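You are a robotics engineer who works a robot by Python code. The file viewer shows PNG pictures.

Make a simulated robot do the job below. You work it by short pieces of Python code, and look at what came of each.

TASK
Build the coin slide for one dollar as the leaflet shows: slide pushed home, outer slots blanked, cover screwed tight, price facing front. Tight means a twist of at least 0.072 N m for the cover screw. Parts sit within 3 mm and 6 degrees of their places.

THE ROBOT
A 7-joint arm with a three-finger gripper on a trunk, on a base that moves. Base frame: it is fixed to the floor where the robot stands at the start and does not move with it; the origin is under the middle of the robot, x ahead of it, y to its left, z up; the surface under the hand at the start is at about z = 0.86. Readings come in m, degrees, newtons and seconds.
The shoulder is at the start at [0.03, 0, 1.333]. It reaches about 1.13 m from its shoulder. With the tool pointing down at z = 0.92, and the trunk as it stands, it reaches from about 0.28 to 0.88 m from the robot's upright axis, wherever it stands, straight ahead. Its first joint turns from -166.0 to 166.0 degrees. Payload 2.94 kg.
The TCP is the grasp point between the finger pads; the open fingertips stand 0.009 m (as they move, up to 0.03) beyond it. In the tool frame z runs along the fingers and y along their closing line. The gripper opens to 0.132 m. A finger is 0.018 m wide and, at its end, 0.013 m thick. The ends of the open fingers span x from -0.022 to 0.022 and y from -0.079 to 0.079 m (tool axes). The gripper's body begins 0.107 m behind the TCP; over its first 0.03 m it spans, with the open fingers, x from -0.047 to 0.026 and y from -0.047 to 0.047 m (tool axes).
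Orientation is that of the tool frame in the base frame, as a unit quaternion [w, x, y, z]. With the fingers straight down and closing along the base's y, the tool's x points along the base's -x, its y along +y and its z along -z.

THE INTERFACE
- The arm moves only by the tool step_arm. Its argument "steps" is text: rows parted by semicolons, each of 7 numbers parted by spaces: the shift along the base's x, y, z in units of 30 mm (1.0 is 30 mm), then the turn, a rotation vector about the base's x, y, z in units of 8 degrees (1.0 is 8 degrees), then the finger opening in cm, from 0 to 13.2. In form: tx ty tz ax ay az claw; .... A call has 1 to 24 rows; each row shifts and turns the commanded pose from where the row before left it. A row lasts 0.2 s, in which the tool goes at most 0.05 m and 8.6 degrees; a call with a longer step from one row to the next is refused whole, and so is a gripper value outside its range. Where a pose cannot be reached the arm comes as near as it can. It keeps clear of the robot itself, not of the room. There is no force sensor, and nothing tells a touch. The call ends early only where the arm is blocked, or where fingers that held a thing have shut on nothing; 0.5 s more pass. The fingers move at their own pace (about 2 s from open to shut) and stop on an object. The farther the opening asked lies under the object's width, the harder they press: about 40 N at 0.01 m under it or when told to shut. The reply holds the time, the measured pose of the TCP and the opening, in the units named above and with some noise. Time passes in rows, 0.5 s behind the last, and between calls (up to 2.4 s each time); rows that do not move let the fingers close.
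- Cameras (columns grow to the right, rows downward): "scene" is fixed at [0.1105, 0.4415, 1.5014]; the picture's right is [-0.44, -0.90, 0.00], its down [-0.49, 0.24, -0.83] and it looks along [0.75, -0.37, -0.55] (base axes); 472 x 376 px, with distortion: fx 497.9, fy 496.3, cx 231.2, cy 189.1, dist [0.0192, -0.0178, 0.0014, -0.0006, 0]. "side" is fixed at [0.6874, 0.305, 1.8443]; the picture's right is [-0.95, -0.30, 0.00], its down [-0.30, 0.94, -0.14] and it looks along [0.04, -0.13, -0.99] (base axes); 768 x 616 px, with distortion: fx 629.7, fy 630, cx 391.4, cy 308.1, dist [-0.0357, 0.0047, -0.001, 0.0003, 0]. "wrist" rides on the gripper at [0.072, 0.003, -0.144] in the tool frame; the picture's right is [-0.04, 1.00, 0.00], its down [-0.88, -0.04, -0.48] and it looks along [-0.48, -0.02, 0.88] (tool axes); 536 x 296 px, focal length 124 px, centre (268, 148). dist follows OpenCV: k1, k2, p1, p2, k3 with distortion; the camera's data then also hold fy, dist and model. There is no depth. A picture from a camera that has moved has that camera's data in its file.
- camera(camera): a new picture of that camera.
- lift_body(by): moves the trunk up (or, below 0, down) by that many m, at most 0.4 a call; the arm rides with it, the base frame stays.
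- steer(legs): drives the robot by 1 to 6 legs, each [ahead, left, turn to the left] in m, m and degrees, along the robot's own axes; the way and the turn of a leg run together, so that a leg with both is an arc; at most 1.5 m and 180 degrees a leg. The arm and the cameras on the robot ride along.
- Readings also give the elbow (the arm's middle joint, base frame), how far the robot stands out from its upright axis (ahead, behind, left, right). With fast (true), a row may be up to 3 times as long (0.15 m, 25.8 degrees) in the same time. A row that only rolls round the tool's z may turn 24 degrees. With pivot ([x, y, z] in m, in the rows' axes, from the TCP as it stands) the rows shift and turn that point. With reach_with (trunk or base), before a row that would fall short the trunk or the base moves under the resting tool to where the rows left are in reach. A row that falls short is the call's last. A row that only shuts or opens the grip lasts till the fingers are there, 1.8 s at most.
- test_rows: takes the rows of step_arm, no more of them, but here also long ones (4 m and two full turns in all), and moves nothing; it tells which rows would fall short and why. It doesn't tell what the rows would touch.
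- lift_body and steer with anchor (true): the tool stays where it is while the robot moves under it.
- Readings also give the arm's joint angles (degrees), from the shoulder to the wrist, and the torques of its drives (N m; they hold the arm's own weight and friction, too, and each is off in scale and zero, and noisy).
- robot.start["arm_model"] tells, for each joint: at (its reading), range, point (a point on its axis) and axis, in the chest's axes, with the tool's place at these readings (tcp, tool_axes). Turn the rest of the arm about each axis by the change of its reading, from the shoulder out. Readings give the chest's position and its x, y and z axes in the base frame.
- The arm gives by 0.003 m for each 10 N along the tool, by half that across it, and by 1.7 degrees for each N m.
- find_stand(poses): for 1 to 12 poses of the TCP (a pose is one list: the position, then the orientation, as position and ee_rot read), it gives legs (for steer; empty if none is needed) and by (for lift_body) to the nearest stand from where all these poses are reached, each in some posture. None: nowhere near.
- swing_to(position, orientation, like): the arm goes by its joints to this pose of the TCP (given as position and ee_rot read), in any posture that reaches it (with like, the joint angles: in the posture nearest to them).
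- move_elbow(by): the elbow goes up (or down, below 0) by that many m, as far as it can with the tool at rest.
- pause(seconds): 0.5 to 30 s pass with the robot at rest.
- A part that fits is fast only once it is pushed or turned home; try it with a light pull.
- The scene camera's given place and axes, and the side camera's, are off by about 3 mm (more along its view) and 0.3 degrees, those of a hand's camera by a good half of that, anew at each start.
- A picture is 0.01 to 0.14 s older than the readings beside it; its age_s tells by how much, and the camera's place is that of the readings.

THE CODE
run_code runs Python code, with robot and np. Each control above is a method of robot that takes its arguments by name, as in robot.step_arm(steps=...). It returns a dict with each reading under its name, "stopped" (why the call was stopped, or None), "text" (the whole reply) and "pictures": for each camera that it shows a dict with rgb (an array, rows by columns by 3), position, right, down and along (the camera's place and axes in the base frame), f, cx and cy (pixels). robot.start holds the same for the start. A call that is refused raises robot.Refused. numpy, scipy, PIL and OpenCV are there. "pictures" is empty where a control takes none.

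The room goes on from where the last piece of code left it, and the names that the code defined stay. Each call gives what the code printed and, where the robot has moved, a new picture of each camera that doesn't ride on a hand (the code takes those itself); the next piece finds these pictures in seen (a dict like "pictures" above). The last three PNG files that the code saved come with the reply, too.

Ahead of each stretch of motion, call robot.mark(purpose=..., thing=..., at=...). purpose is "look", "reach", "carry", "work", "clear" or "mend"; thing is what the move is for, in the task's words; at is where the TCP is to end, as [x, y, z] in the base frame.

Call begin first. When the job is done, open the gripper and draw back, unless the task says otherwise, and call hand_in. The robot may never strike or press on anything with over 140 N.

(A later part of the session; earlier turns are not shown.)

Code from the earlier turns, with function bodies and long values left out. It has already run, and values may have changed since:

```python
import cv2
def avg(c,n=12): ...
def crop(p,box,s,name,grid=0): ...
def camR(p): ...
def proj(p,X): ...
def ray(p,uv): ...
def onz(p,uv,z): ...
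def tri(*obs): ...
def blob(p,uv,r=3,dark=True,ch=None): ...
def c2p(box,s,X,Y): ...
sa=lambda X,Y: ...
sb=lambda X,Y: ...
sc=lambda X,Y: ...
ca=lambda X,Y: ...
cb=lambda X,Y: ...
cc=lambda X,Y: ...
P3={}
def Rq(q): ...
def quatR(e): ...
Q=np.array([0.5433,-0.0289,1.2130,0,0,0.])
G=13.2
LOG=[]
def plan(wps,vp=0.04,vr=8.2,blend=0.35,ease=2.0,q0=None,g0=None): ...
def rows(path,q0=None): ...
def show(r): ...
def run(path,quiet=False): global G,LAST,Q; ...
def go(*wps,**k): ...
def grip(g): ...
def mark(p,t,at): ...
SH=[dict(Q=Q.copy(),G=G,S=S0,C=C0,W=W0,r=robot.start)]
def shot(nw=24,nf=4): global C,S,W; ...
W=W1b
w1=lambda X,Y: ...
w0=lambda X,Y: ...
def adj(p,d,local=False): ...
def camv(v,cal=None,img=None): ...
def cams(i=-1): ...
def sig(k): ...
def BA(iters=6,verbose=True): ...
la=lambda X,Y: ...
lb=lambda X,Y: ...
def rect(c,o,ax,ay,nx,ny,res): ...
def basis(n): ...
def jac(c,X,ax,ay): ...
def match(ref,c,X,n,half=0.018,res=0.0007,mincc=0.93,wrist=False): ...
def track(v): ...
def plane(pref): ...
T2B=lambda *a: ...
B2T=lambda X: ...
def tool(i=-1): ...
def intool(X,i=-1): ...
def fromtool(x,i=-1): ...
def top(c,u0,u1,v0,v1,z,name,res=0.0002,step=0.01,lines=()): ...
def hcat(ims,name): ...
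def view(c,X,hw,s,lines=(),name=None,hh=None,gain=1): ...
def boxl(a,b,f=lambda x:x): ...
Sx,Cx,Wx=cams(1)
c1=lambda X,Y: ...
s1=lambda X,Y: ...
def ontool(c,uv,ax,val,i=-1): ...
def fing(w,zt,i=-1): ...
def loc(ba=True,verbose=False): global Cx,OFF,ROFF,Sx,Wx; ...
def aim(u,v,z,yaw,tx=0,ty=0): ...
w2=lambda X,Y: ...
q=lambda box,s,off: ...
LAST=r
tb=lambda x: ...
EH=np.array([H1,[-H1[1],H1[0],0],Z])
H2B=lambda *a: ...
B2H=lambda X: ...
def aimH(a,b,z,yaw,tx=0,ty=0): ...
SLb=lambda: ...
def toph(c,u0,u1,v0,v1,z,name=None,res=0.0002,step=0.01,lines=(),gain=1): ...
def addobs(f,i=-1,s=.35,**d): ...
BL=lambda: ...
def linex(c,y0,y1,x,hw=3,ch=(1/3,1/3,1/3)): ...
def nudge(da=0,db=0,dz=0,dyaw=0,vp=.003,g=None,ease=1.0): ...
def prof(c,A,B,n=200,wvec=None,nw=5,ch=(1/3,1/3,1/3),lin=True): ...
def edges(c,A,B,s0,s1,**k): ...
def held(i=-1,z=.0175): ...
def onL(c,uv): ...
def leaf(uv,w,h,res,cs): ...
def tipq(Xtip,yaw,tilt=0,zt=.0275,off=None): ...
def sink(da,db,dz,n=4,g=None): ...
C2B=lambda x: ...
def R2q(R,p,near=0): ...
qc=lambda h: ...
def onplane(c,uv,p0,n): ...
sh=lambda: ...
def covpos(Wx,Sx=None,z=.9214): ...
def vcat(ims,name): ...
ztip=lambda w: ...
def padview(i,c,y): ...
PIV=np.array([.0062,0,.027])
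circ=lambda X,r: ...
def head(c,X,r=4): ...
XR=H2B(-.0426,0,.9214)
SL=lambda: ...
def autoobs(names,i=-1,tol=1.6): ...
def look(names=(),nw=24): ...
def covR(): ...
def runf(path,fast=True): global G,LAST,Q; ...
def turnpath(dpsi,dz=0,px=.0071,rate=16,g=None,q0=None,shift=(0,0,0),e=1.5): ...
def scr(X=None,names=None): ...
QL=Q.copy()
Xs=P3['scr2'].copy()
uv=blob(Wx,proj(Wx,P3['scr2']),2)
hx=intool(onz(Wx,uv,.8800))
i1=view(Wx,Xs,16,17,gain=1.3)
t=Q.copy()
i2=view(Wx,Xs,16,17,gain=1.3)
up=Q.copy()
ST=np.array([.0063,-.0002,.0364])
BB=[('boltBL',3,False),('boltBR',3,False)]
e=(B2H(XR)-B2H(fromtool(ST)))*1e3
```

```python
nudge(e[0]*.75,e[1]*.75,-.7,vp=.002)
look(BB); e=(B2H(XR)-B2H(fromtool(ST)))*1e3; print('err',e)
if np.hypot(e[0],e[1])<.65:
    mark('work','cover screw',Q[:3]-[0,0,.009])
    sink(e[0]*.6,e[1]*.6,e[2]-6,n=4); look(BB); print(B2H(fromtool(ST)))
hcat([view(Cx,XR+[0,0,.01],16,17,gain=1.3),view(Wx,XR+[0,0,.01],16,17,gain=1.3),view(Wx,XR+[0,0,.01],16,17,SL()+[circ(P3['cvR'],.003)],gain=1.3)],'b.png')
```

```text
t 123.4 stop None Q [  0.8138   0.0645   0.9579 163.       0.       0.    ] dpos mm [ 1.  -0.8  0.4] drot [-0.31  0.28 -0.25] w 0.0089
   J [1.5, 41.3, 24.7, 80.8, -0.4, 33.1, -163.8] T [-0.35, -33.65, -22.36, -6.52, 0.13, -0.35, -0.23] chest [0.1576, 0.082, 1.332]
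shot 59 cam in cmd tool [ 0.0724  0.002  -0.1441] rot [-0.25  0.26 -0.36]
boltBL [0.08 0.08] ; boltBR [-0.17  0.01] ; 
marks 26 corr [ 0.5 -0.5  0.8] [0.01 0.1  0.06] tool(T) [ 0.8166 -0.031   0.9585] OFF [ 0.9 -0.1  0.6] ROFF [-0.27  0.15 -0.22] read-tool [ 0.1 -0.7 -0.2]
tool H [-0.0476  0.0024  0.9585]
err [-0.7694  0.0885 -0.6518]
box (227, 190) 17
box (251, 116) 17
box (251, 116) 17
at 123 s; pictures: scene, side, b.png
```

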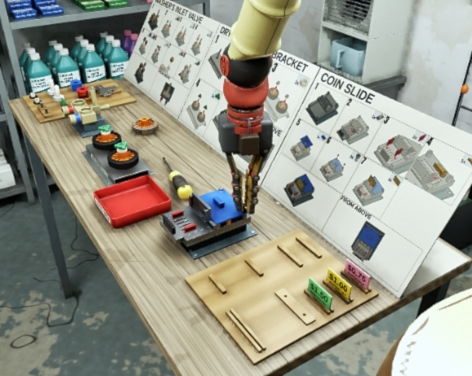

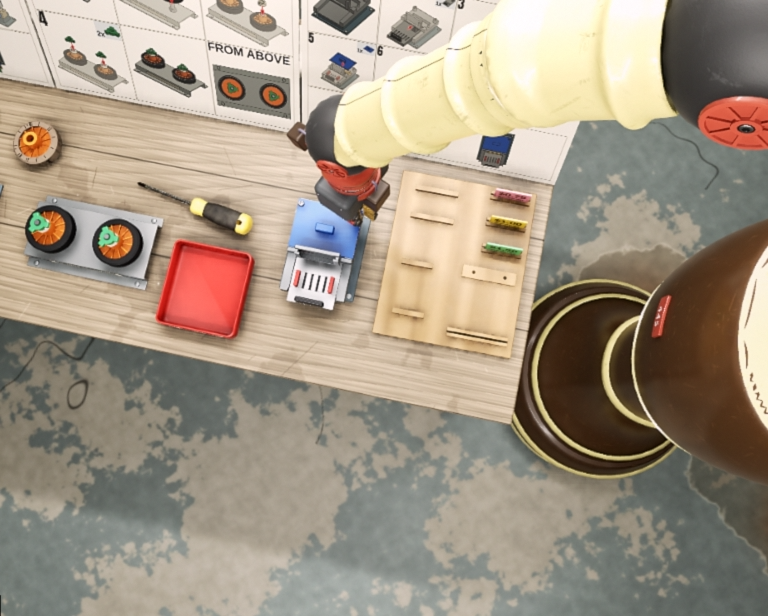

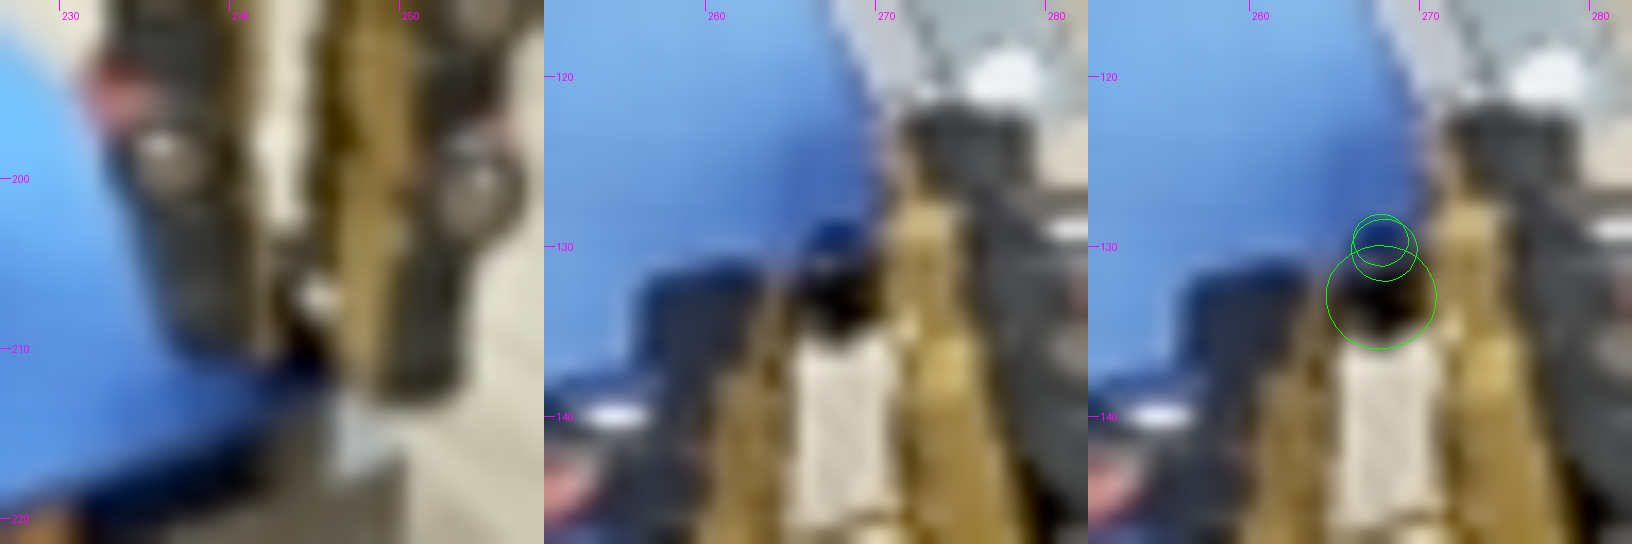

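```python
mark('work','cover screw',Q[:3]-[0,0,.009])
sink(-.45,.1,-6,n=5); look(BB); print(B2H(fromtool(ST)))
hcat([view(Cx,XR+[0,0,.01],16,17,gain=1.3),view(Wx,XR+[0,0,.01],16,17,gain=1.3),view(Wx,XR+[0,0,.01],16,17,SL()+[circ(P3['cvR'],.003)],gain=1.3)],'b.png')
```

```text
t 124.8 stop None Q [  0.8134   0.0646   0.9519 163.       0.       0.    ] dpos mm [ 0.6  0.4 -0.2] drot [-0.32  0.16 -0.25] w 0.0089
   J [1.5, 41.7, 25.0, 80.7, -0.4, 32.5, -163.8] T [-0.24, -33.79, -22.35, -6.46, 0.05, -0.28, -0.14] chest [0.1575, 0.082, 1.332]
shot 60 cam in cmd tool [ 0.0722  0.0013 -0.1444] rot [-0.26  0.32 -0.28]
boltBL [-0.03  0.21] ; boltBR [ 0.09 -0.17] ; 
marks 23 corr [-0.4 -0.7  0.5] [ 0.03 -0.01  0.01] tool(T) [ 0.8155 -0.0304  0.9524] OFF [0.1 0.4 0.5] ROFF [-0.26  0.11 -0.2 ] read-tool [ 0.5  0.  -0.7]
tool H [-0.0487  0.0031  0.9524]
[-0.0429  0.0006  0.916 ]
box (227, 190) 17
box (252, 117) 17
box (252, 117) 17
at 125 s; pictures: scene, side, b.png
```

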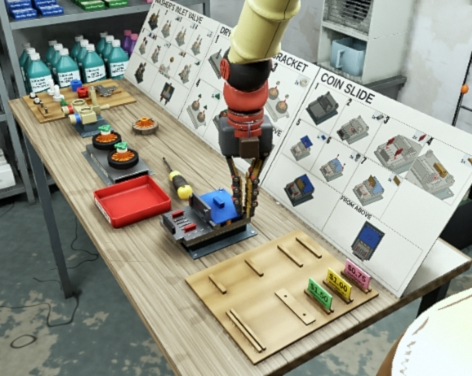

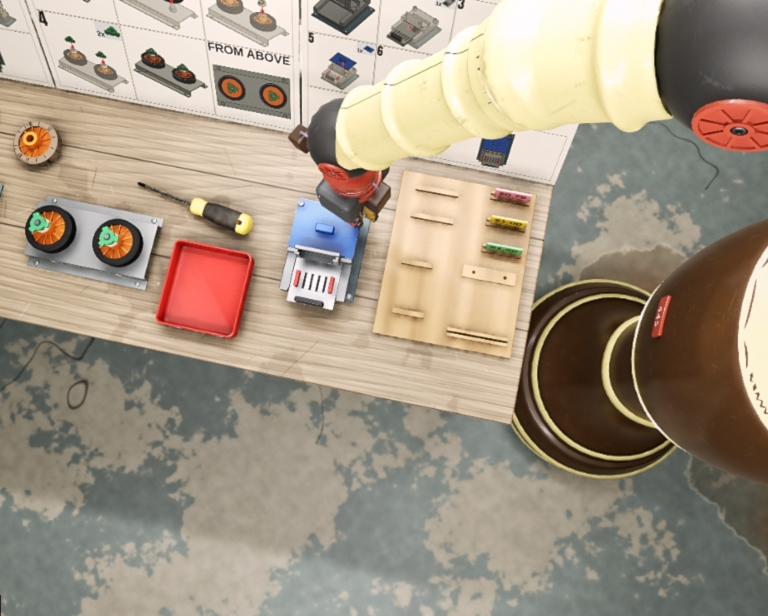

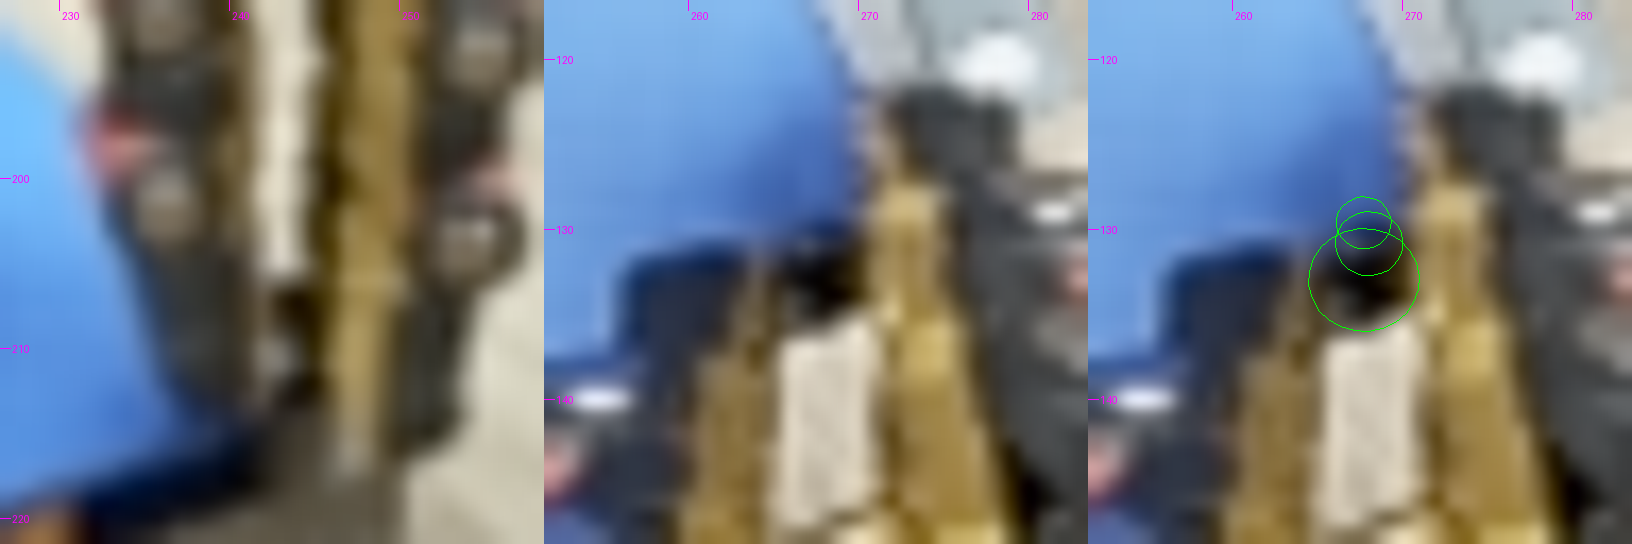

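```python
t=Q.copy(); t[:3]+=np.array([.0003,-.0003,-.004])@EH
P=plan([(t,None)],vp=.002,ease=1); P+=turnpath(-326,-.8,rate=18,q0=t); print(len(P))
def scr(X):
    look(BB); print('axis',B2H(fromtool(ST)),'T7',LAST['joint torques'][6])
    return hcat([view(Cx,X+[0,0,.005],22,12,gain=1.5),view(Sx,X,22,12,gain=1.5),view(Wx,X+[0,0,.005],16,17,gain=1.6)],'a.png')
runf(P); scr(XR)
```

```text
23
t 129.8 stop None Q [   0.8137    0.0602    0.9471 -163.        0.        0.    ] dpos mm [-0.2  1.1  1.6] drot [-0.26  0.19  0.02] w 0.0089
   J [1.9, 41.1, 27.2, 78.8, -0.4, 32.8, 161.4] T [0.4, -32.79, -23.01, -7.72, -0.01, -0.98, -0.23] chest [0.1572, 0.0814, 1.3328]
shot 61 cam in cmd tool [ 0.0727  0.0008 -0.1467] rot [-0.3   0.2   0.03]
boltBL [0.3  0.01] ; boltBR [-4.38  1.43] skipped; 
marks 25 corr [ 0.8 -0.8 -0.3] [0.06 0.13 0.02] tool(T) [ 0.8158 -0.0342  0.9493] OFF [0.5 1.1 2.2] ROFF [-0.15  0.14  0.13] read-tool [-0.7  0.1 -0.6]
tool H [-0.0484 -0.0008  0.9493]
axis [-0.0423  0.0006  0.9129] T7 -0.23
box (221, 186) 12
box (334, 192) 12
box (252, 117) 17
at 130 s; pictures: scene, side, a.png
```

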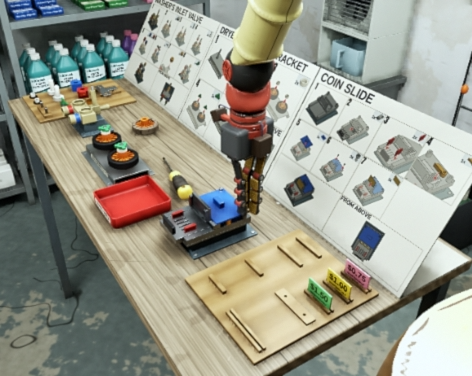

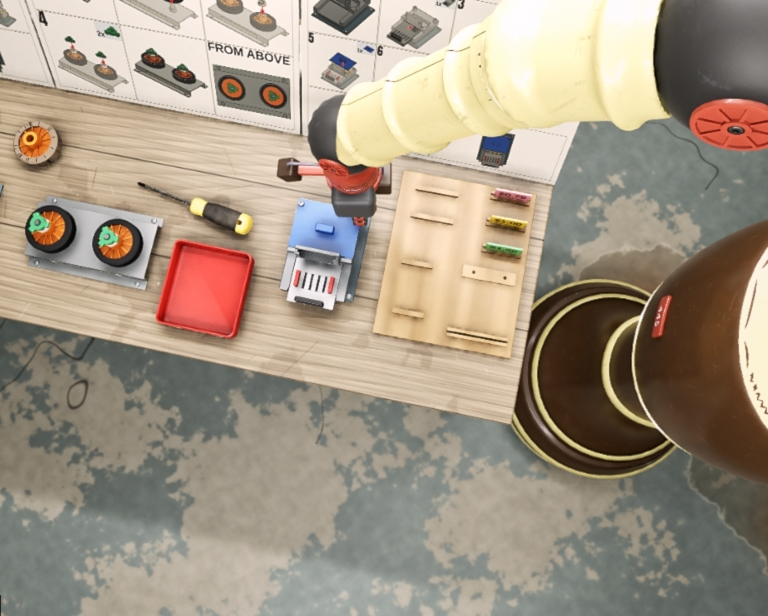

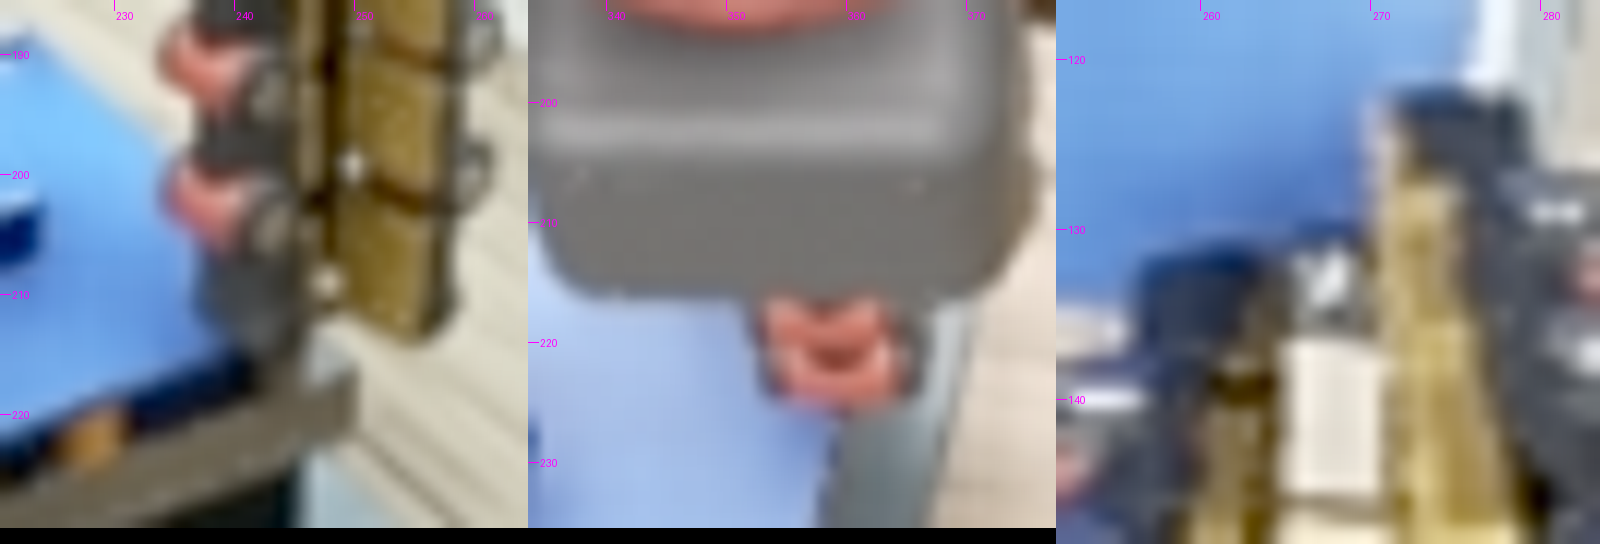

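```python
def rewind(X,zq,zgrip,to=163):
    t=Q.copy(); t[2]=zq
    P=[(t,G),(t,1.6),(t,1.6)]; run(P)
    P=turnpath(to-Q[3],0,rate=21); u=P[-1][0].copy(); u[2]=zgrip; P[-1][0][2]=(zq+zgrip)/2; P.append((u,1.6)); runf(P)
    look(BB); print('screw in tool',intool(X+[0,0,.004])*1e3)
    return hcat([view(Cx,X+[0,0,.005],16,17,gain=1.5),view(Wx,X+[0,0,.005],16,17,gain=1.6)],'b.png')
XR=H2B(-.0423,.0003,.9214); XL=H2B(.0435,.0002,.9214)
mark('work','cover screw',tipq(XR,163,0,PIV))
rewind(XR,.9505,.9490)
```

```text
t 130.9 stop None Q [   0.8137    0.0602    0.9505 -163.        0.        0.    ] dpos mm [2.3 0.4 0.8] drot [-0.36  0.06  0.02] w 0.0156
   J [1.8, 42.1, 24.4, 80.9, -0.5, 32.4, 161.6] T [-0.5, -33.81, -22.15, -6.92, 0.04, -0.39, -0.18] chest [0.1581, 0.0807, 1.3323]
t 134.8 stop None Q [  0.8137   0.0643   0.949  163.       0.       0.    ] dpos mm [0.8 1.4 0.1] drot [-0.21  0.15  0.09] w 0.0156
   J [1.6, 41.1, 26.7, 79.5, -0.2, 32.5, -164.5] T [-0.09, -33.79, -22.68, -6.77, 0.13, -0.38, -0.15] chest [0.158, 0.0807, 1.3323]
shot 62 cam in cmd tool [ 0.0726  0.0027 -0.1458] rot [-0.12  0.16  0.18]
boltBL [-0.05  0.26] ; boltBR [ 0.4 -0.6] ; 
marks 22 corr [-0.2  0.3 -0.2] [ 0.01  0.04 -0.11] tool(T) [ 0.816  -0.0312  0.9502] OFF [ 0.3 -0.1  1.2] ROFF [-0.13 -0.    0.14] read-tool [ 0.5  1.5 -1.1]
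tool H [-0.0483  0.0022  0.9502]
screw in tool [ 6.2292 -0.6121 24.7931]
box (226, 192) 17
box (251, 116) 17
at 135 s; pictures: scene, side, b.png
```

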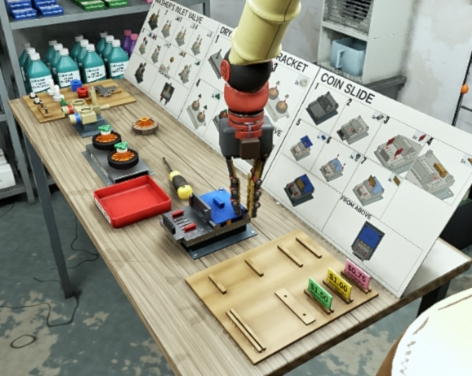

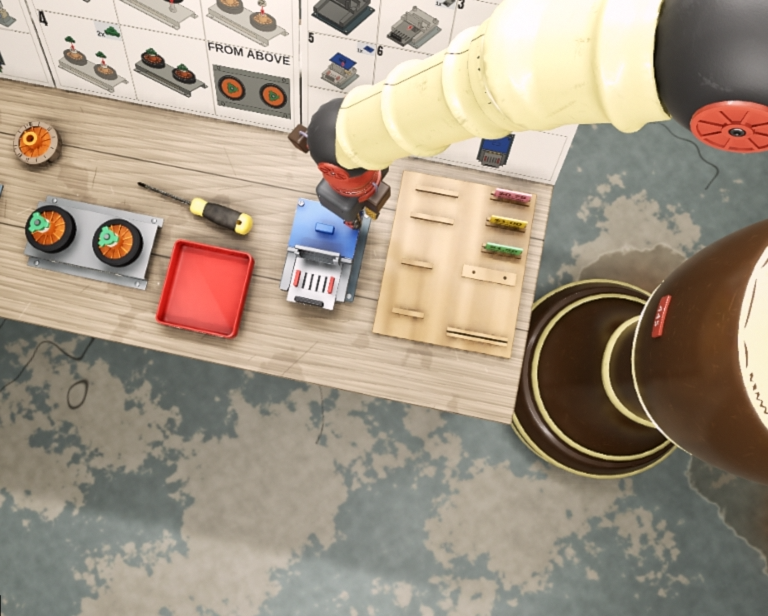

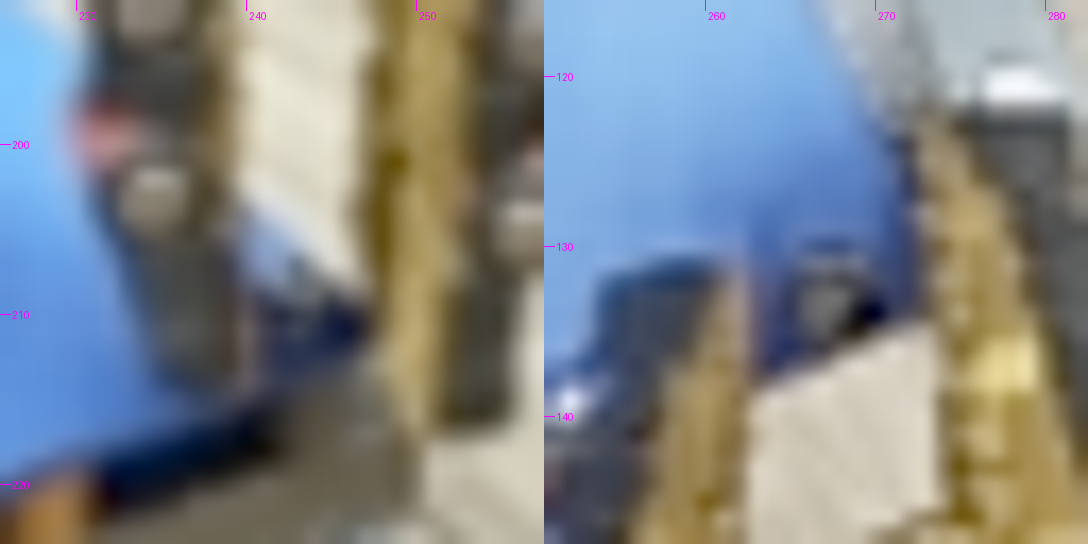

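```python
free=[l[2]['joint torques'][6] for l in LOG if l[1]>1.45]; T70=np.mean(free); print('T7 free',T70,np.std(free),len(free))
t=Q.copy(); t[2]-=.0007; t[:3]-=Rq(Q)[:,1]*.0003
run([(t,.3),(t,.3),(t,.3)]); scr(XR)
assert .0075<LAST['gripper_width']<.011
def stroke(n=3,lim=.1,end=-163,rate=18):
    d=(end-Q[3])/n
    for i in range(n):
        runf(turnpath(d,d/360*.9,rate=rate)); tq=LAST['joint torques'][6]-T70; print('twist',round(tq,3))
        if tq>lim: break
stroke(); scr(XR)
```

```text
T7 free -0.1922727272727273 0.03383540617081169 22
t 136.4 stop None Q [  0.8138   0.0646   0.9483 163.       0.       0.    ] dpos mm [0.  0.4 1.4] drot [-0.21  0.15 -0.02] w 0.0094
   J [1.5, 41.3, 26.6, 79.3, -0.2, 32.6, -164.3] T [-0.24, -33.93, -23.28, -7.24, 0.17, -0.3, -0.2] chest [0.1579, 0.0807, 1.3323]
shot 63 cam in cmd tool [ 0.0729  0.0013 -0.1455] rot [-0.19  0.28 -0.02]
boltBL [0.09 0.17] ; boltBR [ 0.6  -0.39] ; 
marks 22 corr [-0.4 -0.8 -0.1] [ 0.03 -0.    0.02] tool(T) [ 0.8165 -0.0309  0.9493] OFF [ 0.8 -0.   1. ] ROFF [-0.18  0.07  0.08] read-tool [-0.8  0.4  0.4]
tool H [-0.0477  0.0025  0.9493]
axis [-0.0419  0.0001  0.9129] T7 -0.2
box (220, 186) 12
box (334, 192) 12
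box (251, 117) 17
t 138.4 stop None Q [ 0.8247  0.0683  0.948  54.3333  0.      0.    ] dpos mm [-0.4 -0.7 -0.2] drot [ 0.05  0.41 -0.43] w 0.0094
   J [1.3, 42.4, 26.5, 77.1, 0.0, 34.1, -55.1] T [-2.17, -34.64, -24.3, -8.39, 0.53, -1.03, -0.21] chest [0.1574, 0.0808, 1.3321]
twist -0.018
t 140.6 stop None Q [  0.8247   0.0568   0.9478 -54.3333   0.       0.    ] dpos mm [-1.   0.6  1.1] drot [-0.05  0.15 -0.54] w 0.0087
   J [2.3, 42.0, 27.1, 76.7, 0.1, 34.0, 52.6] T [0.73, -35.27, -25.13, -9.56, -0.1, -1.53, -0.2] chest [0.1568, 0.0812, 1.3314]
twist -0.008
t 142.5 stop None Q [   0.8138    0.0604    0.9475 -163.        0.        0.    ] dpos mm [ 1.  -0.3  1.2] drot [-0.13  0.1  -0.32] w 0.0087
   J [1.9, 40.4, 28.5, 78.0, 0.0, 32.8, 161.4] T [0.46, -33.89, -24.42, -8.53, 0.05, -1.08, -0.22] chest [0.1586, 0.0821, 1.3316]
twist -0.028
shot 64 cam in cmd tool [ 0.0732  0.0024 -0.1458] rot [-0.08  0.22 -0.43]
boltBL [ 0.82 -0.08] ; boltBR [-3.93  2.01] skipped; 
marks 24 corr [-0.2 -0.3  0.1] [-0.03 -0.03  0.05] tool(T) [ 0.8161 -0.0341  0.9491] OFF [0.7 0.9 1.6] ROFF [-0.02  0.   -0.31] read-tool [ 0.3 -1.2 -0.4]
tool H [-0.0481 -0.0007  0.9491]
axis [-0.042   0.0006  0.9127] T7 -0.22
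box (220, 186) 12
box (334, 192) 12
box (251, 117) 17
at 143 s; pictures: scene, side, a.png
```

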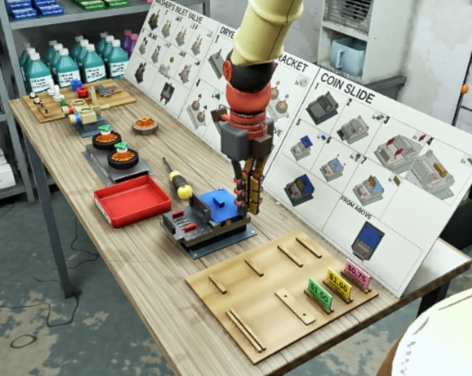

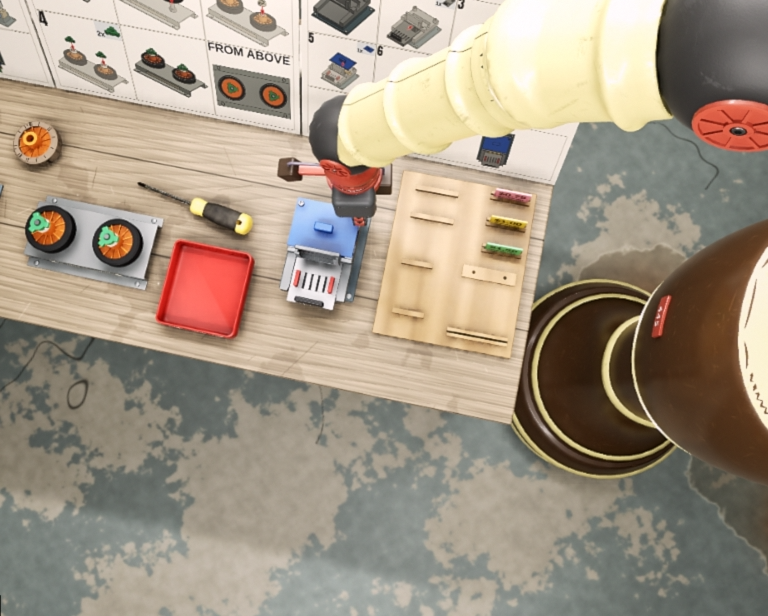

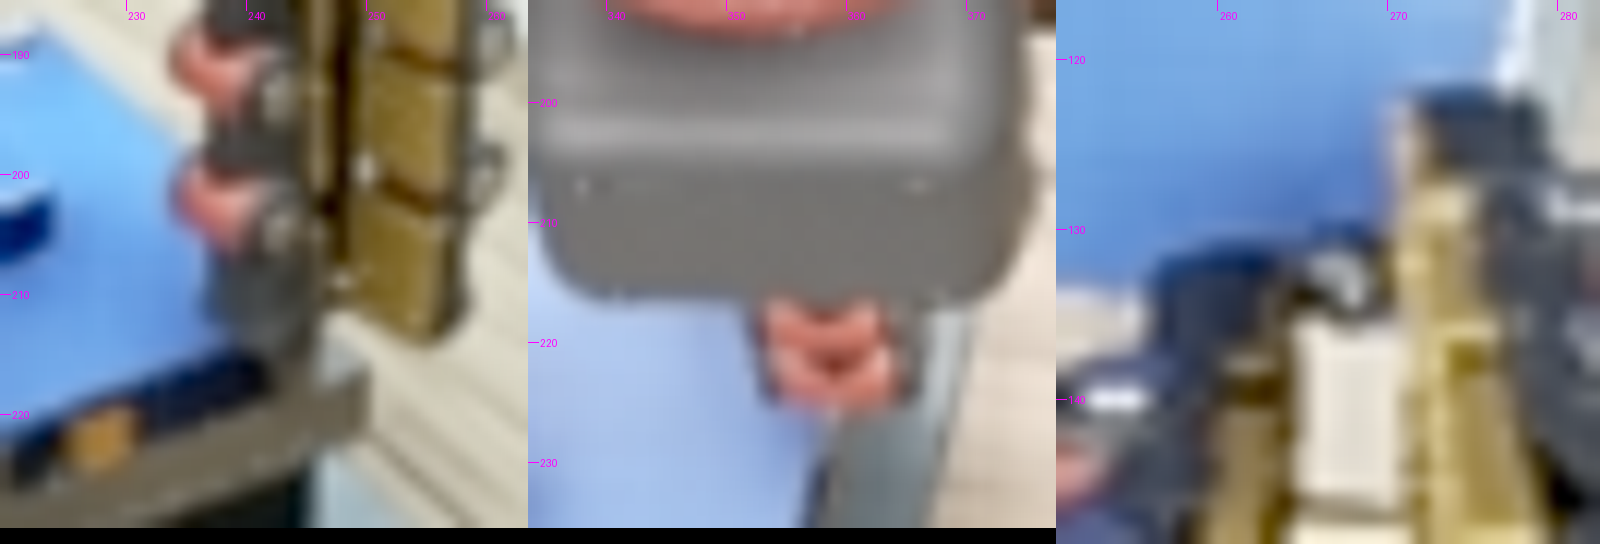

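```python
def cov(i=-1):
    s,c,w=cams(i); z=.9214; k=dict(nw=25,ch=(-1,0,1),lin=False)
    print(i,'W back',[edges(w,H2B(a,-.0135,z),H2B(a,-.004,z),-13.5,-4,wvec=EH[0]*.008,**k) for a in(-.01,.028)],'W left',[edges(w,H2B(.046,b,z),H2B(.055,b,z),46,55,wvec=EH[1]*.006,**k) for b in(.016,.055)],'S left',[edges(s,H2B(.046,b,z),H2B(.056,b,z),46,56,wvec=EH[1]*.006,**k) for b in(.016,.055)])
for i in (57,60,61,62,63,64): cov(i)
for i in (52,53,61,62,63,64): print(i,B2H(tool(i)[0]),SH[i]['r']['position'][2],SH[i]['W']['position'][2]-.1444)
def shiftof(a,b,box):
    A=a['rgbf'][box[1]:box[3],box[0]:box[2]].mean(2).astype(np.float32); B=b['rgbf'].mean(2).astype(np.float32)
    M=np.array([[1,0,box[0]],[0,1,box[1]]],np.float32); cc,M=cv2.findTransformECC(A,B,M,cv2.MOTION_TRANSLATION,(3,100,1e-6),None,1); return (M[:,2]-box[:2]).round(2),round(cc,3)
print('fingers in scene 61->64',shiftof(SH[61]['C'],SH[64]['C'],(234,186,260,210)),'knob',shiftof(SH[61]['C'],SH[64]['C'],(209,194,227,210)))
hcat([crop(SH[i]['C'],(205,180,265,230),13,'/tmp/x.jpg',10) for i in(61,64)],'a.png')
hcat([crop(SH[i]['W'],(215,55,295,145),10,'/tmp/x.jpg',10) for i in(61,64)],'b.png')
```

```text
57 W back [array([-8.49]), array([-8.52])] W left [array([50.26]), array([50.19])] S left [array([49.97]), array([49.99])]
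60 W back [array([-8.47]), array([-8.56])] W left [array([49.98]), array([49.95])] S left [array([49.98]), array([49.97])]
61 W back [array([-8.05]), array([-8.17])] W left [array([50.61]), array([50.43])] S left [array([49.96]), array([49.96])]
62 W back [array([-8.62]), array([-8.53])] W left [array([50.01]), array([49.97])] S left [array([49.96]), array([49.96])]
63 W back [array([-8.58]), array([-8.54])] W left [array([50.1]), array([50.05])] S left [array([49.98]), array([49.97])]
64 W back [array([-9.1]), array([-9.29])] W left [array([51.77]), array([51.78])] S left [array([51.74]), array([51.8])]
52 [ 0.0373 -0.0011  0.949 ] 0.9477 0.9489
53 [ 0.0373 -0.0011  0.949 ] 0.9477 0.9489
61 [-0.0483 -0.0007  0.9493] 0.9487 0.9494000000000001
62 [-0.0482  0.0023  0.9502] 0.9491 0.9504
63 [-0.0477  0.0025  0.9493] 0.9497 0.9494000000000001
64 [-0.0481 -0.0007  0.9491] 0.9487 0.9489
fingers in scene 61->64 (array([-0.11,  0.19]), 0.981) knob (array([-0.04, -0.7 ]), 0.994)
at 143 s; pictures: a.png, b.png
```

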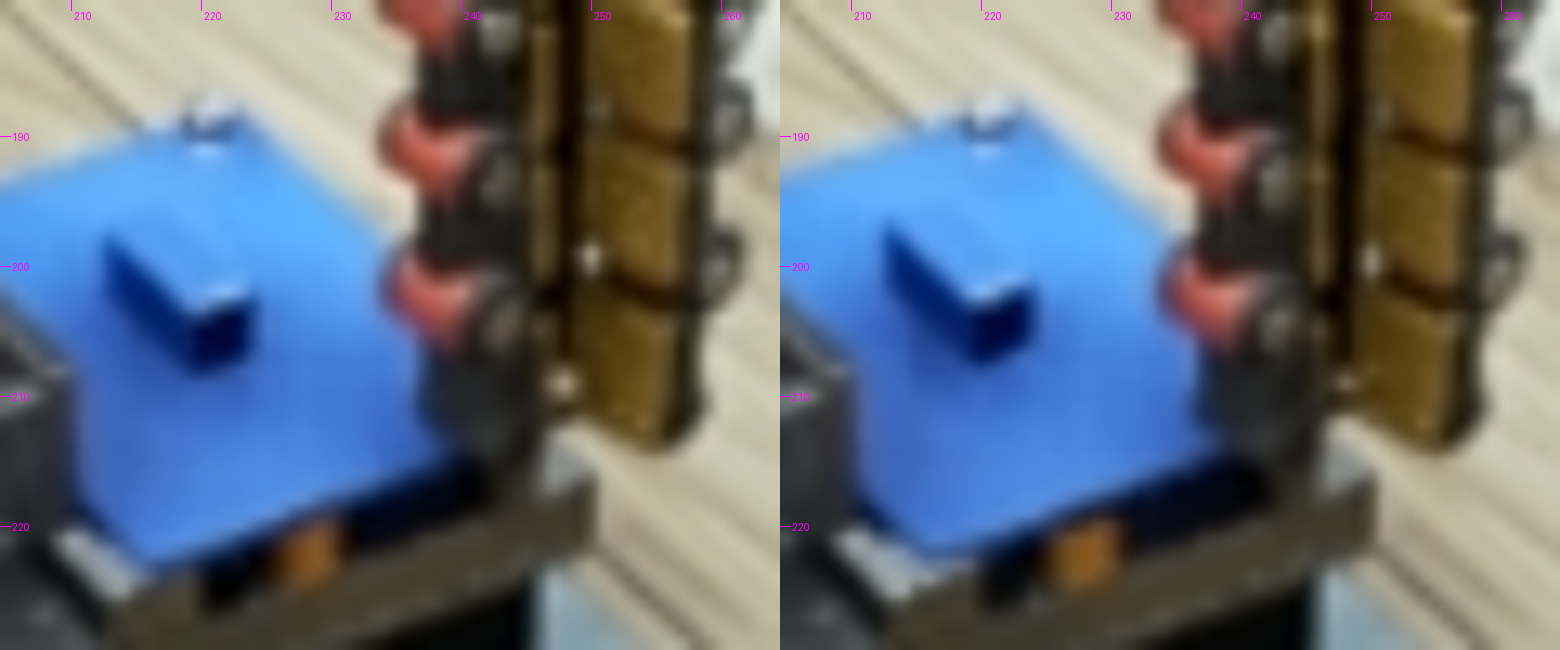

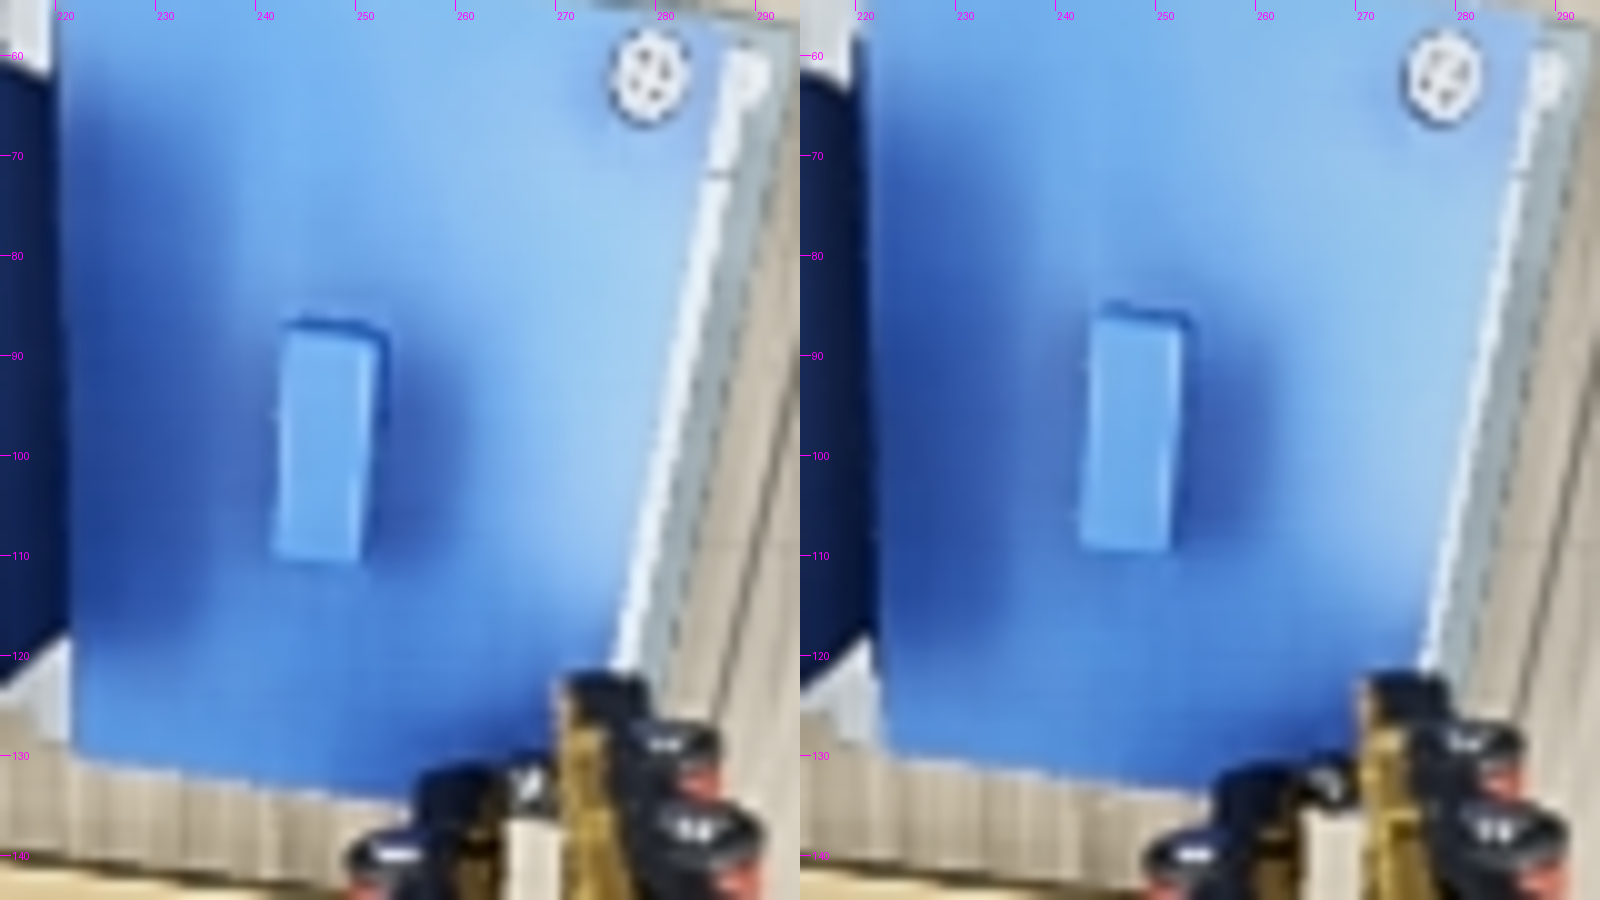

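```python
import inspect
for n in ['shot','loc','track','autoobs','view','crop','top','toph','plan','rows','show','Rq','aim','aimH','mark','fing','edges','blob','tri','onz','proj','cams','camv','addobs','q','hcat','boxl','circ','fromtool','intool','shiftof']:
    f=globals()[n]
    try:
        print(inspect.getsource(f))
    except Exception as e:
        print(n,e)
print(ST,BB,QL)
scr(XR)
```

```text
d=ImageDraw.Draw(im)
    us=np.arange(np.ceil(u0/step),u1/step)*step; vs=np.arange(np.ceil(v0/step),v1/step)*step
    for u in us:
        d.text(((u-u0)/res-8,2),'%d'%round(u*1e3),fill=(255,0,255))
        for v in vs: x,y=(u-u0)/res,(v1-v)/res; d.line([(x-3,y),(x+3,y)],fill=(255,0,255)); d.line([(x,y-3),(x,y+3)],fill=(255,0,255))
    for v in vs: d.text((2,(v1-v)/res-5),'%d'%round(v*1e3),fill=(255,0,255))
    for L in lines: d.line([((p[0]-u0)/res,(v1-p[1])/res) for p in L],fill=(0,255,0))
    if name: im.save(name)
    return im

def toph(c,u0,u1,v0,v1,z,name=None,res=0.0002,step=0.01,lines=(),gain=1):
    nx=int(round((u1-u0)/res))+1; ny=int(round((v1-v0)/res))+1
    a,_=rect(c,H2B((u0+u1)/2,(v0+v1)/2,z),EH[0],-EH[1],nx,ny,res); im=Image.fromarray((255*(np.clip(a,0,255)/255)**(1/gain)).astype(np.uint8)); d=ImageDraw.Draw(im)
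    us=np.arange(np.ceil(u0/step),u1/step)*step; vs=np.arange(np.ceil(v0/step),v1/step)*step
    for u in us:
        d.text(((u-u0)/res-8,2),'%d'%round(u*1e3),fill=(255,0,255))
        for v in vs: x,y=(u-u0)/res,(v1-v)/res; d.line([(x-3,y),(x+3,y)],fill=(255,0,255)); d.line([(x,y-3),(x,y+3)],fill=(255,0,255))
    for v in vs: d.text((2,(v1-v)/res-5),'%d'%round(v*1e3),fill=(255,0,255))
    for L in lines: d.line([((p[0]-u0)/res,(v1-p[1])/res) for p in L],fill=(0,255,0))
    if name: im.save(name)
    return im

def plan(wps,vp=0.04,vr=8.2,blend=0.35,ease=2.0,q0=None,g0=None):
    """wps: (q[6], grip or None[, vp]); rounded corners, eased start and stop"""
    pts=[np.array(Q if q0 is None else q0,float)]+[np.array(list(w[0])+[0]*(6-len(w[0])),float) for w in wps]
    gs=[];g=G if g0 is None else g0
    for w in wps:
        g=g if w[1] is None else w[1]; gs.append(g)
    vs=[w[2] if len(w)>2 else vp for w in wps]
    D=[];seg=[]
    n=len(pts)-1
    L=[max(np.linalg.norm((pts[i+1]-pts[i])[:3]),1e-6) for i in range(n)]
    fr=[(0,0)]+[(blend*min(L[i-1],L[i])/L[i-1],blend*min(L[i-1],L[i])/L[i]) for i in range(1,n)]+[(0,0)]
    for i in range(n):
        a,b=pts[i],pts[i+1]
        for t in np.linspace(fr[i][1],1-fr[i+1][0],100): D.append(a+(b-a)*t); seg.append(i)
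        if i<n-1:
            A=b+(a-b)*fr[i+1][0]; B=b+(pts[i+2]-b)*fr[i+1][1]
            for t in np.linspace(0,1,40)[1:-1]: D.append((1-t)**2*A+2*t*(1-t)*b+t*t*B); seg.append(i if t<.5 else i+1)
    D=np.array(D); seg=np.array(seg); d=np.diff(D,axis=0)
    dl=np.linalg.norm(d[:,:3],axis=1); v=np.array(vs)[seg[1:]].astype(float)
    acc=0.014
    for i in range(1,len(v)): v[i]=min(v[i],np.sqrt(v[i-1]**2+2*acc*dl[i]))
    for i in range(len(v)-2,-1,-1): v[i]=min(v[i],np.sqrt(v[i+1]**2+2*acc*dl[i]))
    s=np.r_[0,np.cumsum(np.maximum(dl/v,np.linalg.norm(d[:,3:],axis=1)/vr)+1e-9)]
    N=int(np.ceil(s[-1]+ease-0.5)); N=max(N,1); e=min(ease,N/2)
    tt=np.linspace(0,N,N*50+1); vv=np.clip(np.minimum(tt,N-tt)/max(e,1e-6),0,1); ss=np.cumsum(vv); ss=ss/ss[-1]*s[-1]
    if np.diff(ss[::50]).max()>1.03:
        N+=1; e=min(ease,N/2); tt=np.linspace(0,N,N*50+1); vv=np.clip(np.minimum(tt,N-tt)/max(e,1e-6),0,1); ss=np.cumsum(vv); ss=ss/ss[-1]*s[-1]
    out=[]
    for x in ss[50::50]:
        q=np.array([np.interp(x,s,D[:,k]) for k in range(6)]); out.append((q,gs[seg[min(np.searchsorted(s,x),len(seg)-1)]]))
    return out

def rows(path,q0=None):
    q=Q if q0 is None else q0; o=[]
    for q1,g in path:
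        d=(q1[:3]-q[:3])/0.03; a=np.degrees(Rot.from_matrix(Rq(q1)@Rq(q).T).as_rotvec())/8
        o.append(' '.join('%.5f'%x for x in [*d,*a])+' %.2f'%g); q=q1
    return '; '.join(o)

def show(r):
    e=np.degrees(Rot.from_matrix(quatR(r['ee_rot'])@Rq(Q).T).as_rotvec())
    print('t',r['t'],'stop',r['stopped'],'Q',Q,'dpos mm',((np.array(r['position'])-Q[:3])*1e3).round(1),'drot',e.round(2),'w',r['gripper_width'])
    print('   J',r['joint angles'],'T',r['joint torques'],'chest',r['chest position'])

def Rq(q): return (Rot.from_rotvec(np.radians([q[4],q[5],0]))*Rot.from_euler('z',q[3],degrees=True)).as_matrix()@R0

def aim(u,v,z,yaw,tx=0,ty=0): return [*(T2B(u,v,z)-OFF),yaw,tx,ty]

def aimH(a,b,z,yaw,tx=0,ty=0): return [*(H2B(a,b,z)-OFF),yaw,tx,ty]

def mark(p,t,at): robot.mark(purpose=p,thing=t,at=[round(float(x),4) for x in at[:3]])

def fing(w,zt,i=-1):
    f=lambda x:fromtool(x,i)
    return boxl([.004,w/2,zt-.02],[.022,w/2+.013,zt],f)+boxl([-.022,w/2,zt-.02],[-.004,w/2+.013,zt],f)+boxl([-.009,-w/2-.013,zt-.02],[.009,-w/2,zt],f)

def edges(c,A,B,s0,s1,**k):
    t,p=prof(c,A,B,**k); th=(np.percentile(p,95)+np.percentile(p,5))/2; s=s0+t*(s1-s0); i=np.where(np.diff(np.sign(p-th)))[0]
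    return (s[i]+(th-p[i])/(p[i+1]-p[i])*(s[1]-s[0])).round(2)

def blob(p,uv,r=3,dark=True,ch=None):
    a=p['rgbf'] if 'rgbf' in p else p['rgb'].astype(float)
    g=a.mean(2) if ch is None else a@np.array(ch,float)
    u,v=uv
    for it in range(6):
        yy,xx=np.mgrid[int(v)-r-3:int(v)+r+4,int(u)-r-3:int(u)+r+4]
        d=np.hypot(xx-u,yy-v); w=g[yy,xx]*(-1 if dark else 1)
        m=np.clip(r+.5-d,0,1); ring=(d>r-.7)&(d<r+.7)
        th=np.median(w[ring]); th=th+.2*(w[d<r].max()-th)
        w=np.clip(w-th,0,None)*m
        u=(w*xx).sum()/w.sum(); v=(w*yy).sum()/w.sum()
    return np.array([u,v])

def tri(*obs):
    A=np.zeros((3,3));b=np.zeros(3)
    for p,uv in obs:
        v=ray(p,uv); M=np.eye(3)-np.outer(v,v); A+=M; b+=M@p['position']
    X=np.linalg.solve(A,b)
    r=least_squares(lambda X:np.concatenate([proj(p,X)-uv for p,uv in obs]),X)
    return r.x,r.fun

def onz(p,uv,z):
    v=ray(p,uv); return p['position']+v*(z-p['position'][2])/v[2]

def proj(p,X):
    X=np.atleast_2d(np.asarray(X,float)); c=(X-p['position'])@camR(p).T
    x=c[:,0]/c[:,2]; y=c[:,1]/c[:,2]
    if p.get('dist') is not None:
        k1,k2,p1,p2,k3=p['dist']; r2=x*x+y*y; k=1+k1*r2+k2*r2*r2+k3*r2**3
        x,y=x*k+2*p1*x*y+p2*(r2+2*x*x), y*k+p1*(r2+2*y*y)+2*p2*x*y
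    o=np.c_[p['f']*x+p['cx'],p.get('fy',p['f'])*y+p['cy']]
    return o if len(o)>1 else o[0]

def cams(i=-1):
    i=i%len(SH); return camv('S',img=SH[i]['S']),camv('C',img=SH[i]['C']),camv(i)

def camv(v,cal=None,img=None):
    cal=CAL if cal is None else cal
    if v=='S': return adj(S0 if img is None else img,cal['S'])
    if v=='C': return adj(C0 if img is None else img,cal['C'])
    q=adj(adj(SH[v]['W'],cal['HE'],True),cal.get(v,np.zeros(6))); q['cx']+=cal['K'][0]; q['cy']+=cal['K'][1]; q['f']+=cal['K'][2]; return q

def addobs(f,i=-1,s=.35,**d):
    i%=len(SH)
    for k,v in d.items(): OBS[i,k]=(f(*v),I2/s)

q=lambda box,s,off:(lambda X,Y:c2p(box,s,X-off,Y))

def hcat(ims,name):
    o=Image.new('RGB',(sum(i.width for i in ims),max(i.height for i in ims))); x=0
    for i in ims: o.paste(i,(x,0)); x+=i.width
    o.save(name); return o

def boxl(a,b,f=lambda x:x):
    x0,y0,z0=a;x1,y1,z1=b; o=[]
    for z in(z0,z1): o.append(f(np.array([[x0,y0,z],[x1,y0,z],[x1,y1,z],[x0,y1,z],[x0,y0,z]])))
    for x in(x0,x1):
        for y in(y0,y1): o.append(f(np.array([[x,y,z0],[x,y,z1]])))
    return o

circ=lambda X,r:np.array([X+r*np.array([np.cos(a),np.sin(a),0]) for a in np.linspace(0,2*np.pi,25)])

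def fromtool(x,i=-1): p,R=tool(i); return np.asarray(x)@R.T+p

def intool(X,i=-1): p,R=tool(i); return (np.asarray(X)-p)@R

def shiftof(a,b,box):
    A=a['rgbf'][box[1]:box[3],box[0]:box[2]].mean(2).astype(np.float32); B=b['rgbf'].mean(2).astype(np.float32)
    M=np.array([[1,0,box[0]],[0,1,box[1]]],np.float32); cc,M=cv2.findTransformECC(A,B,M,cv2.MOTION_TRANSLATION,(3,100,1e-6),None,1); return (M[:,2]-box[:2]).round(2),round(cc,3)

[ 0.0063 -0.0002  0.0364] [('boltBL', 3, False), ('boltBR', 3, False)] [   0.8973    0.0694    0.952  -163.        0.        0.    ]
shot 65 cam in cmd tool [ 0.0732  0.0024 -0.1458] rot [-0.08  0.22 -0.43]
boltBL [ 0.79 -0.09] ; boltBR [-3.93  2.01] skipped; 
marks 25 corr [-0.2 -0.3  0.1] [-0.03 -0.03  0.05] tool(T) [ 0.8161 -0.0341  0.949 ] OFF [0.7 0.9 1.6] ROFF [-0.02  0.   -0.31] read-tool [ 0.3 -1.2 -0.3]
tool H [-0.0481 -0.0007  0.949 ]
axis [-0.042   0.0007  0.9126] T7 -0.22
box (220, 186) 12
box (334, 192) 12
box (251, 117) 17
at 143 s; pictures: a.png
```

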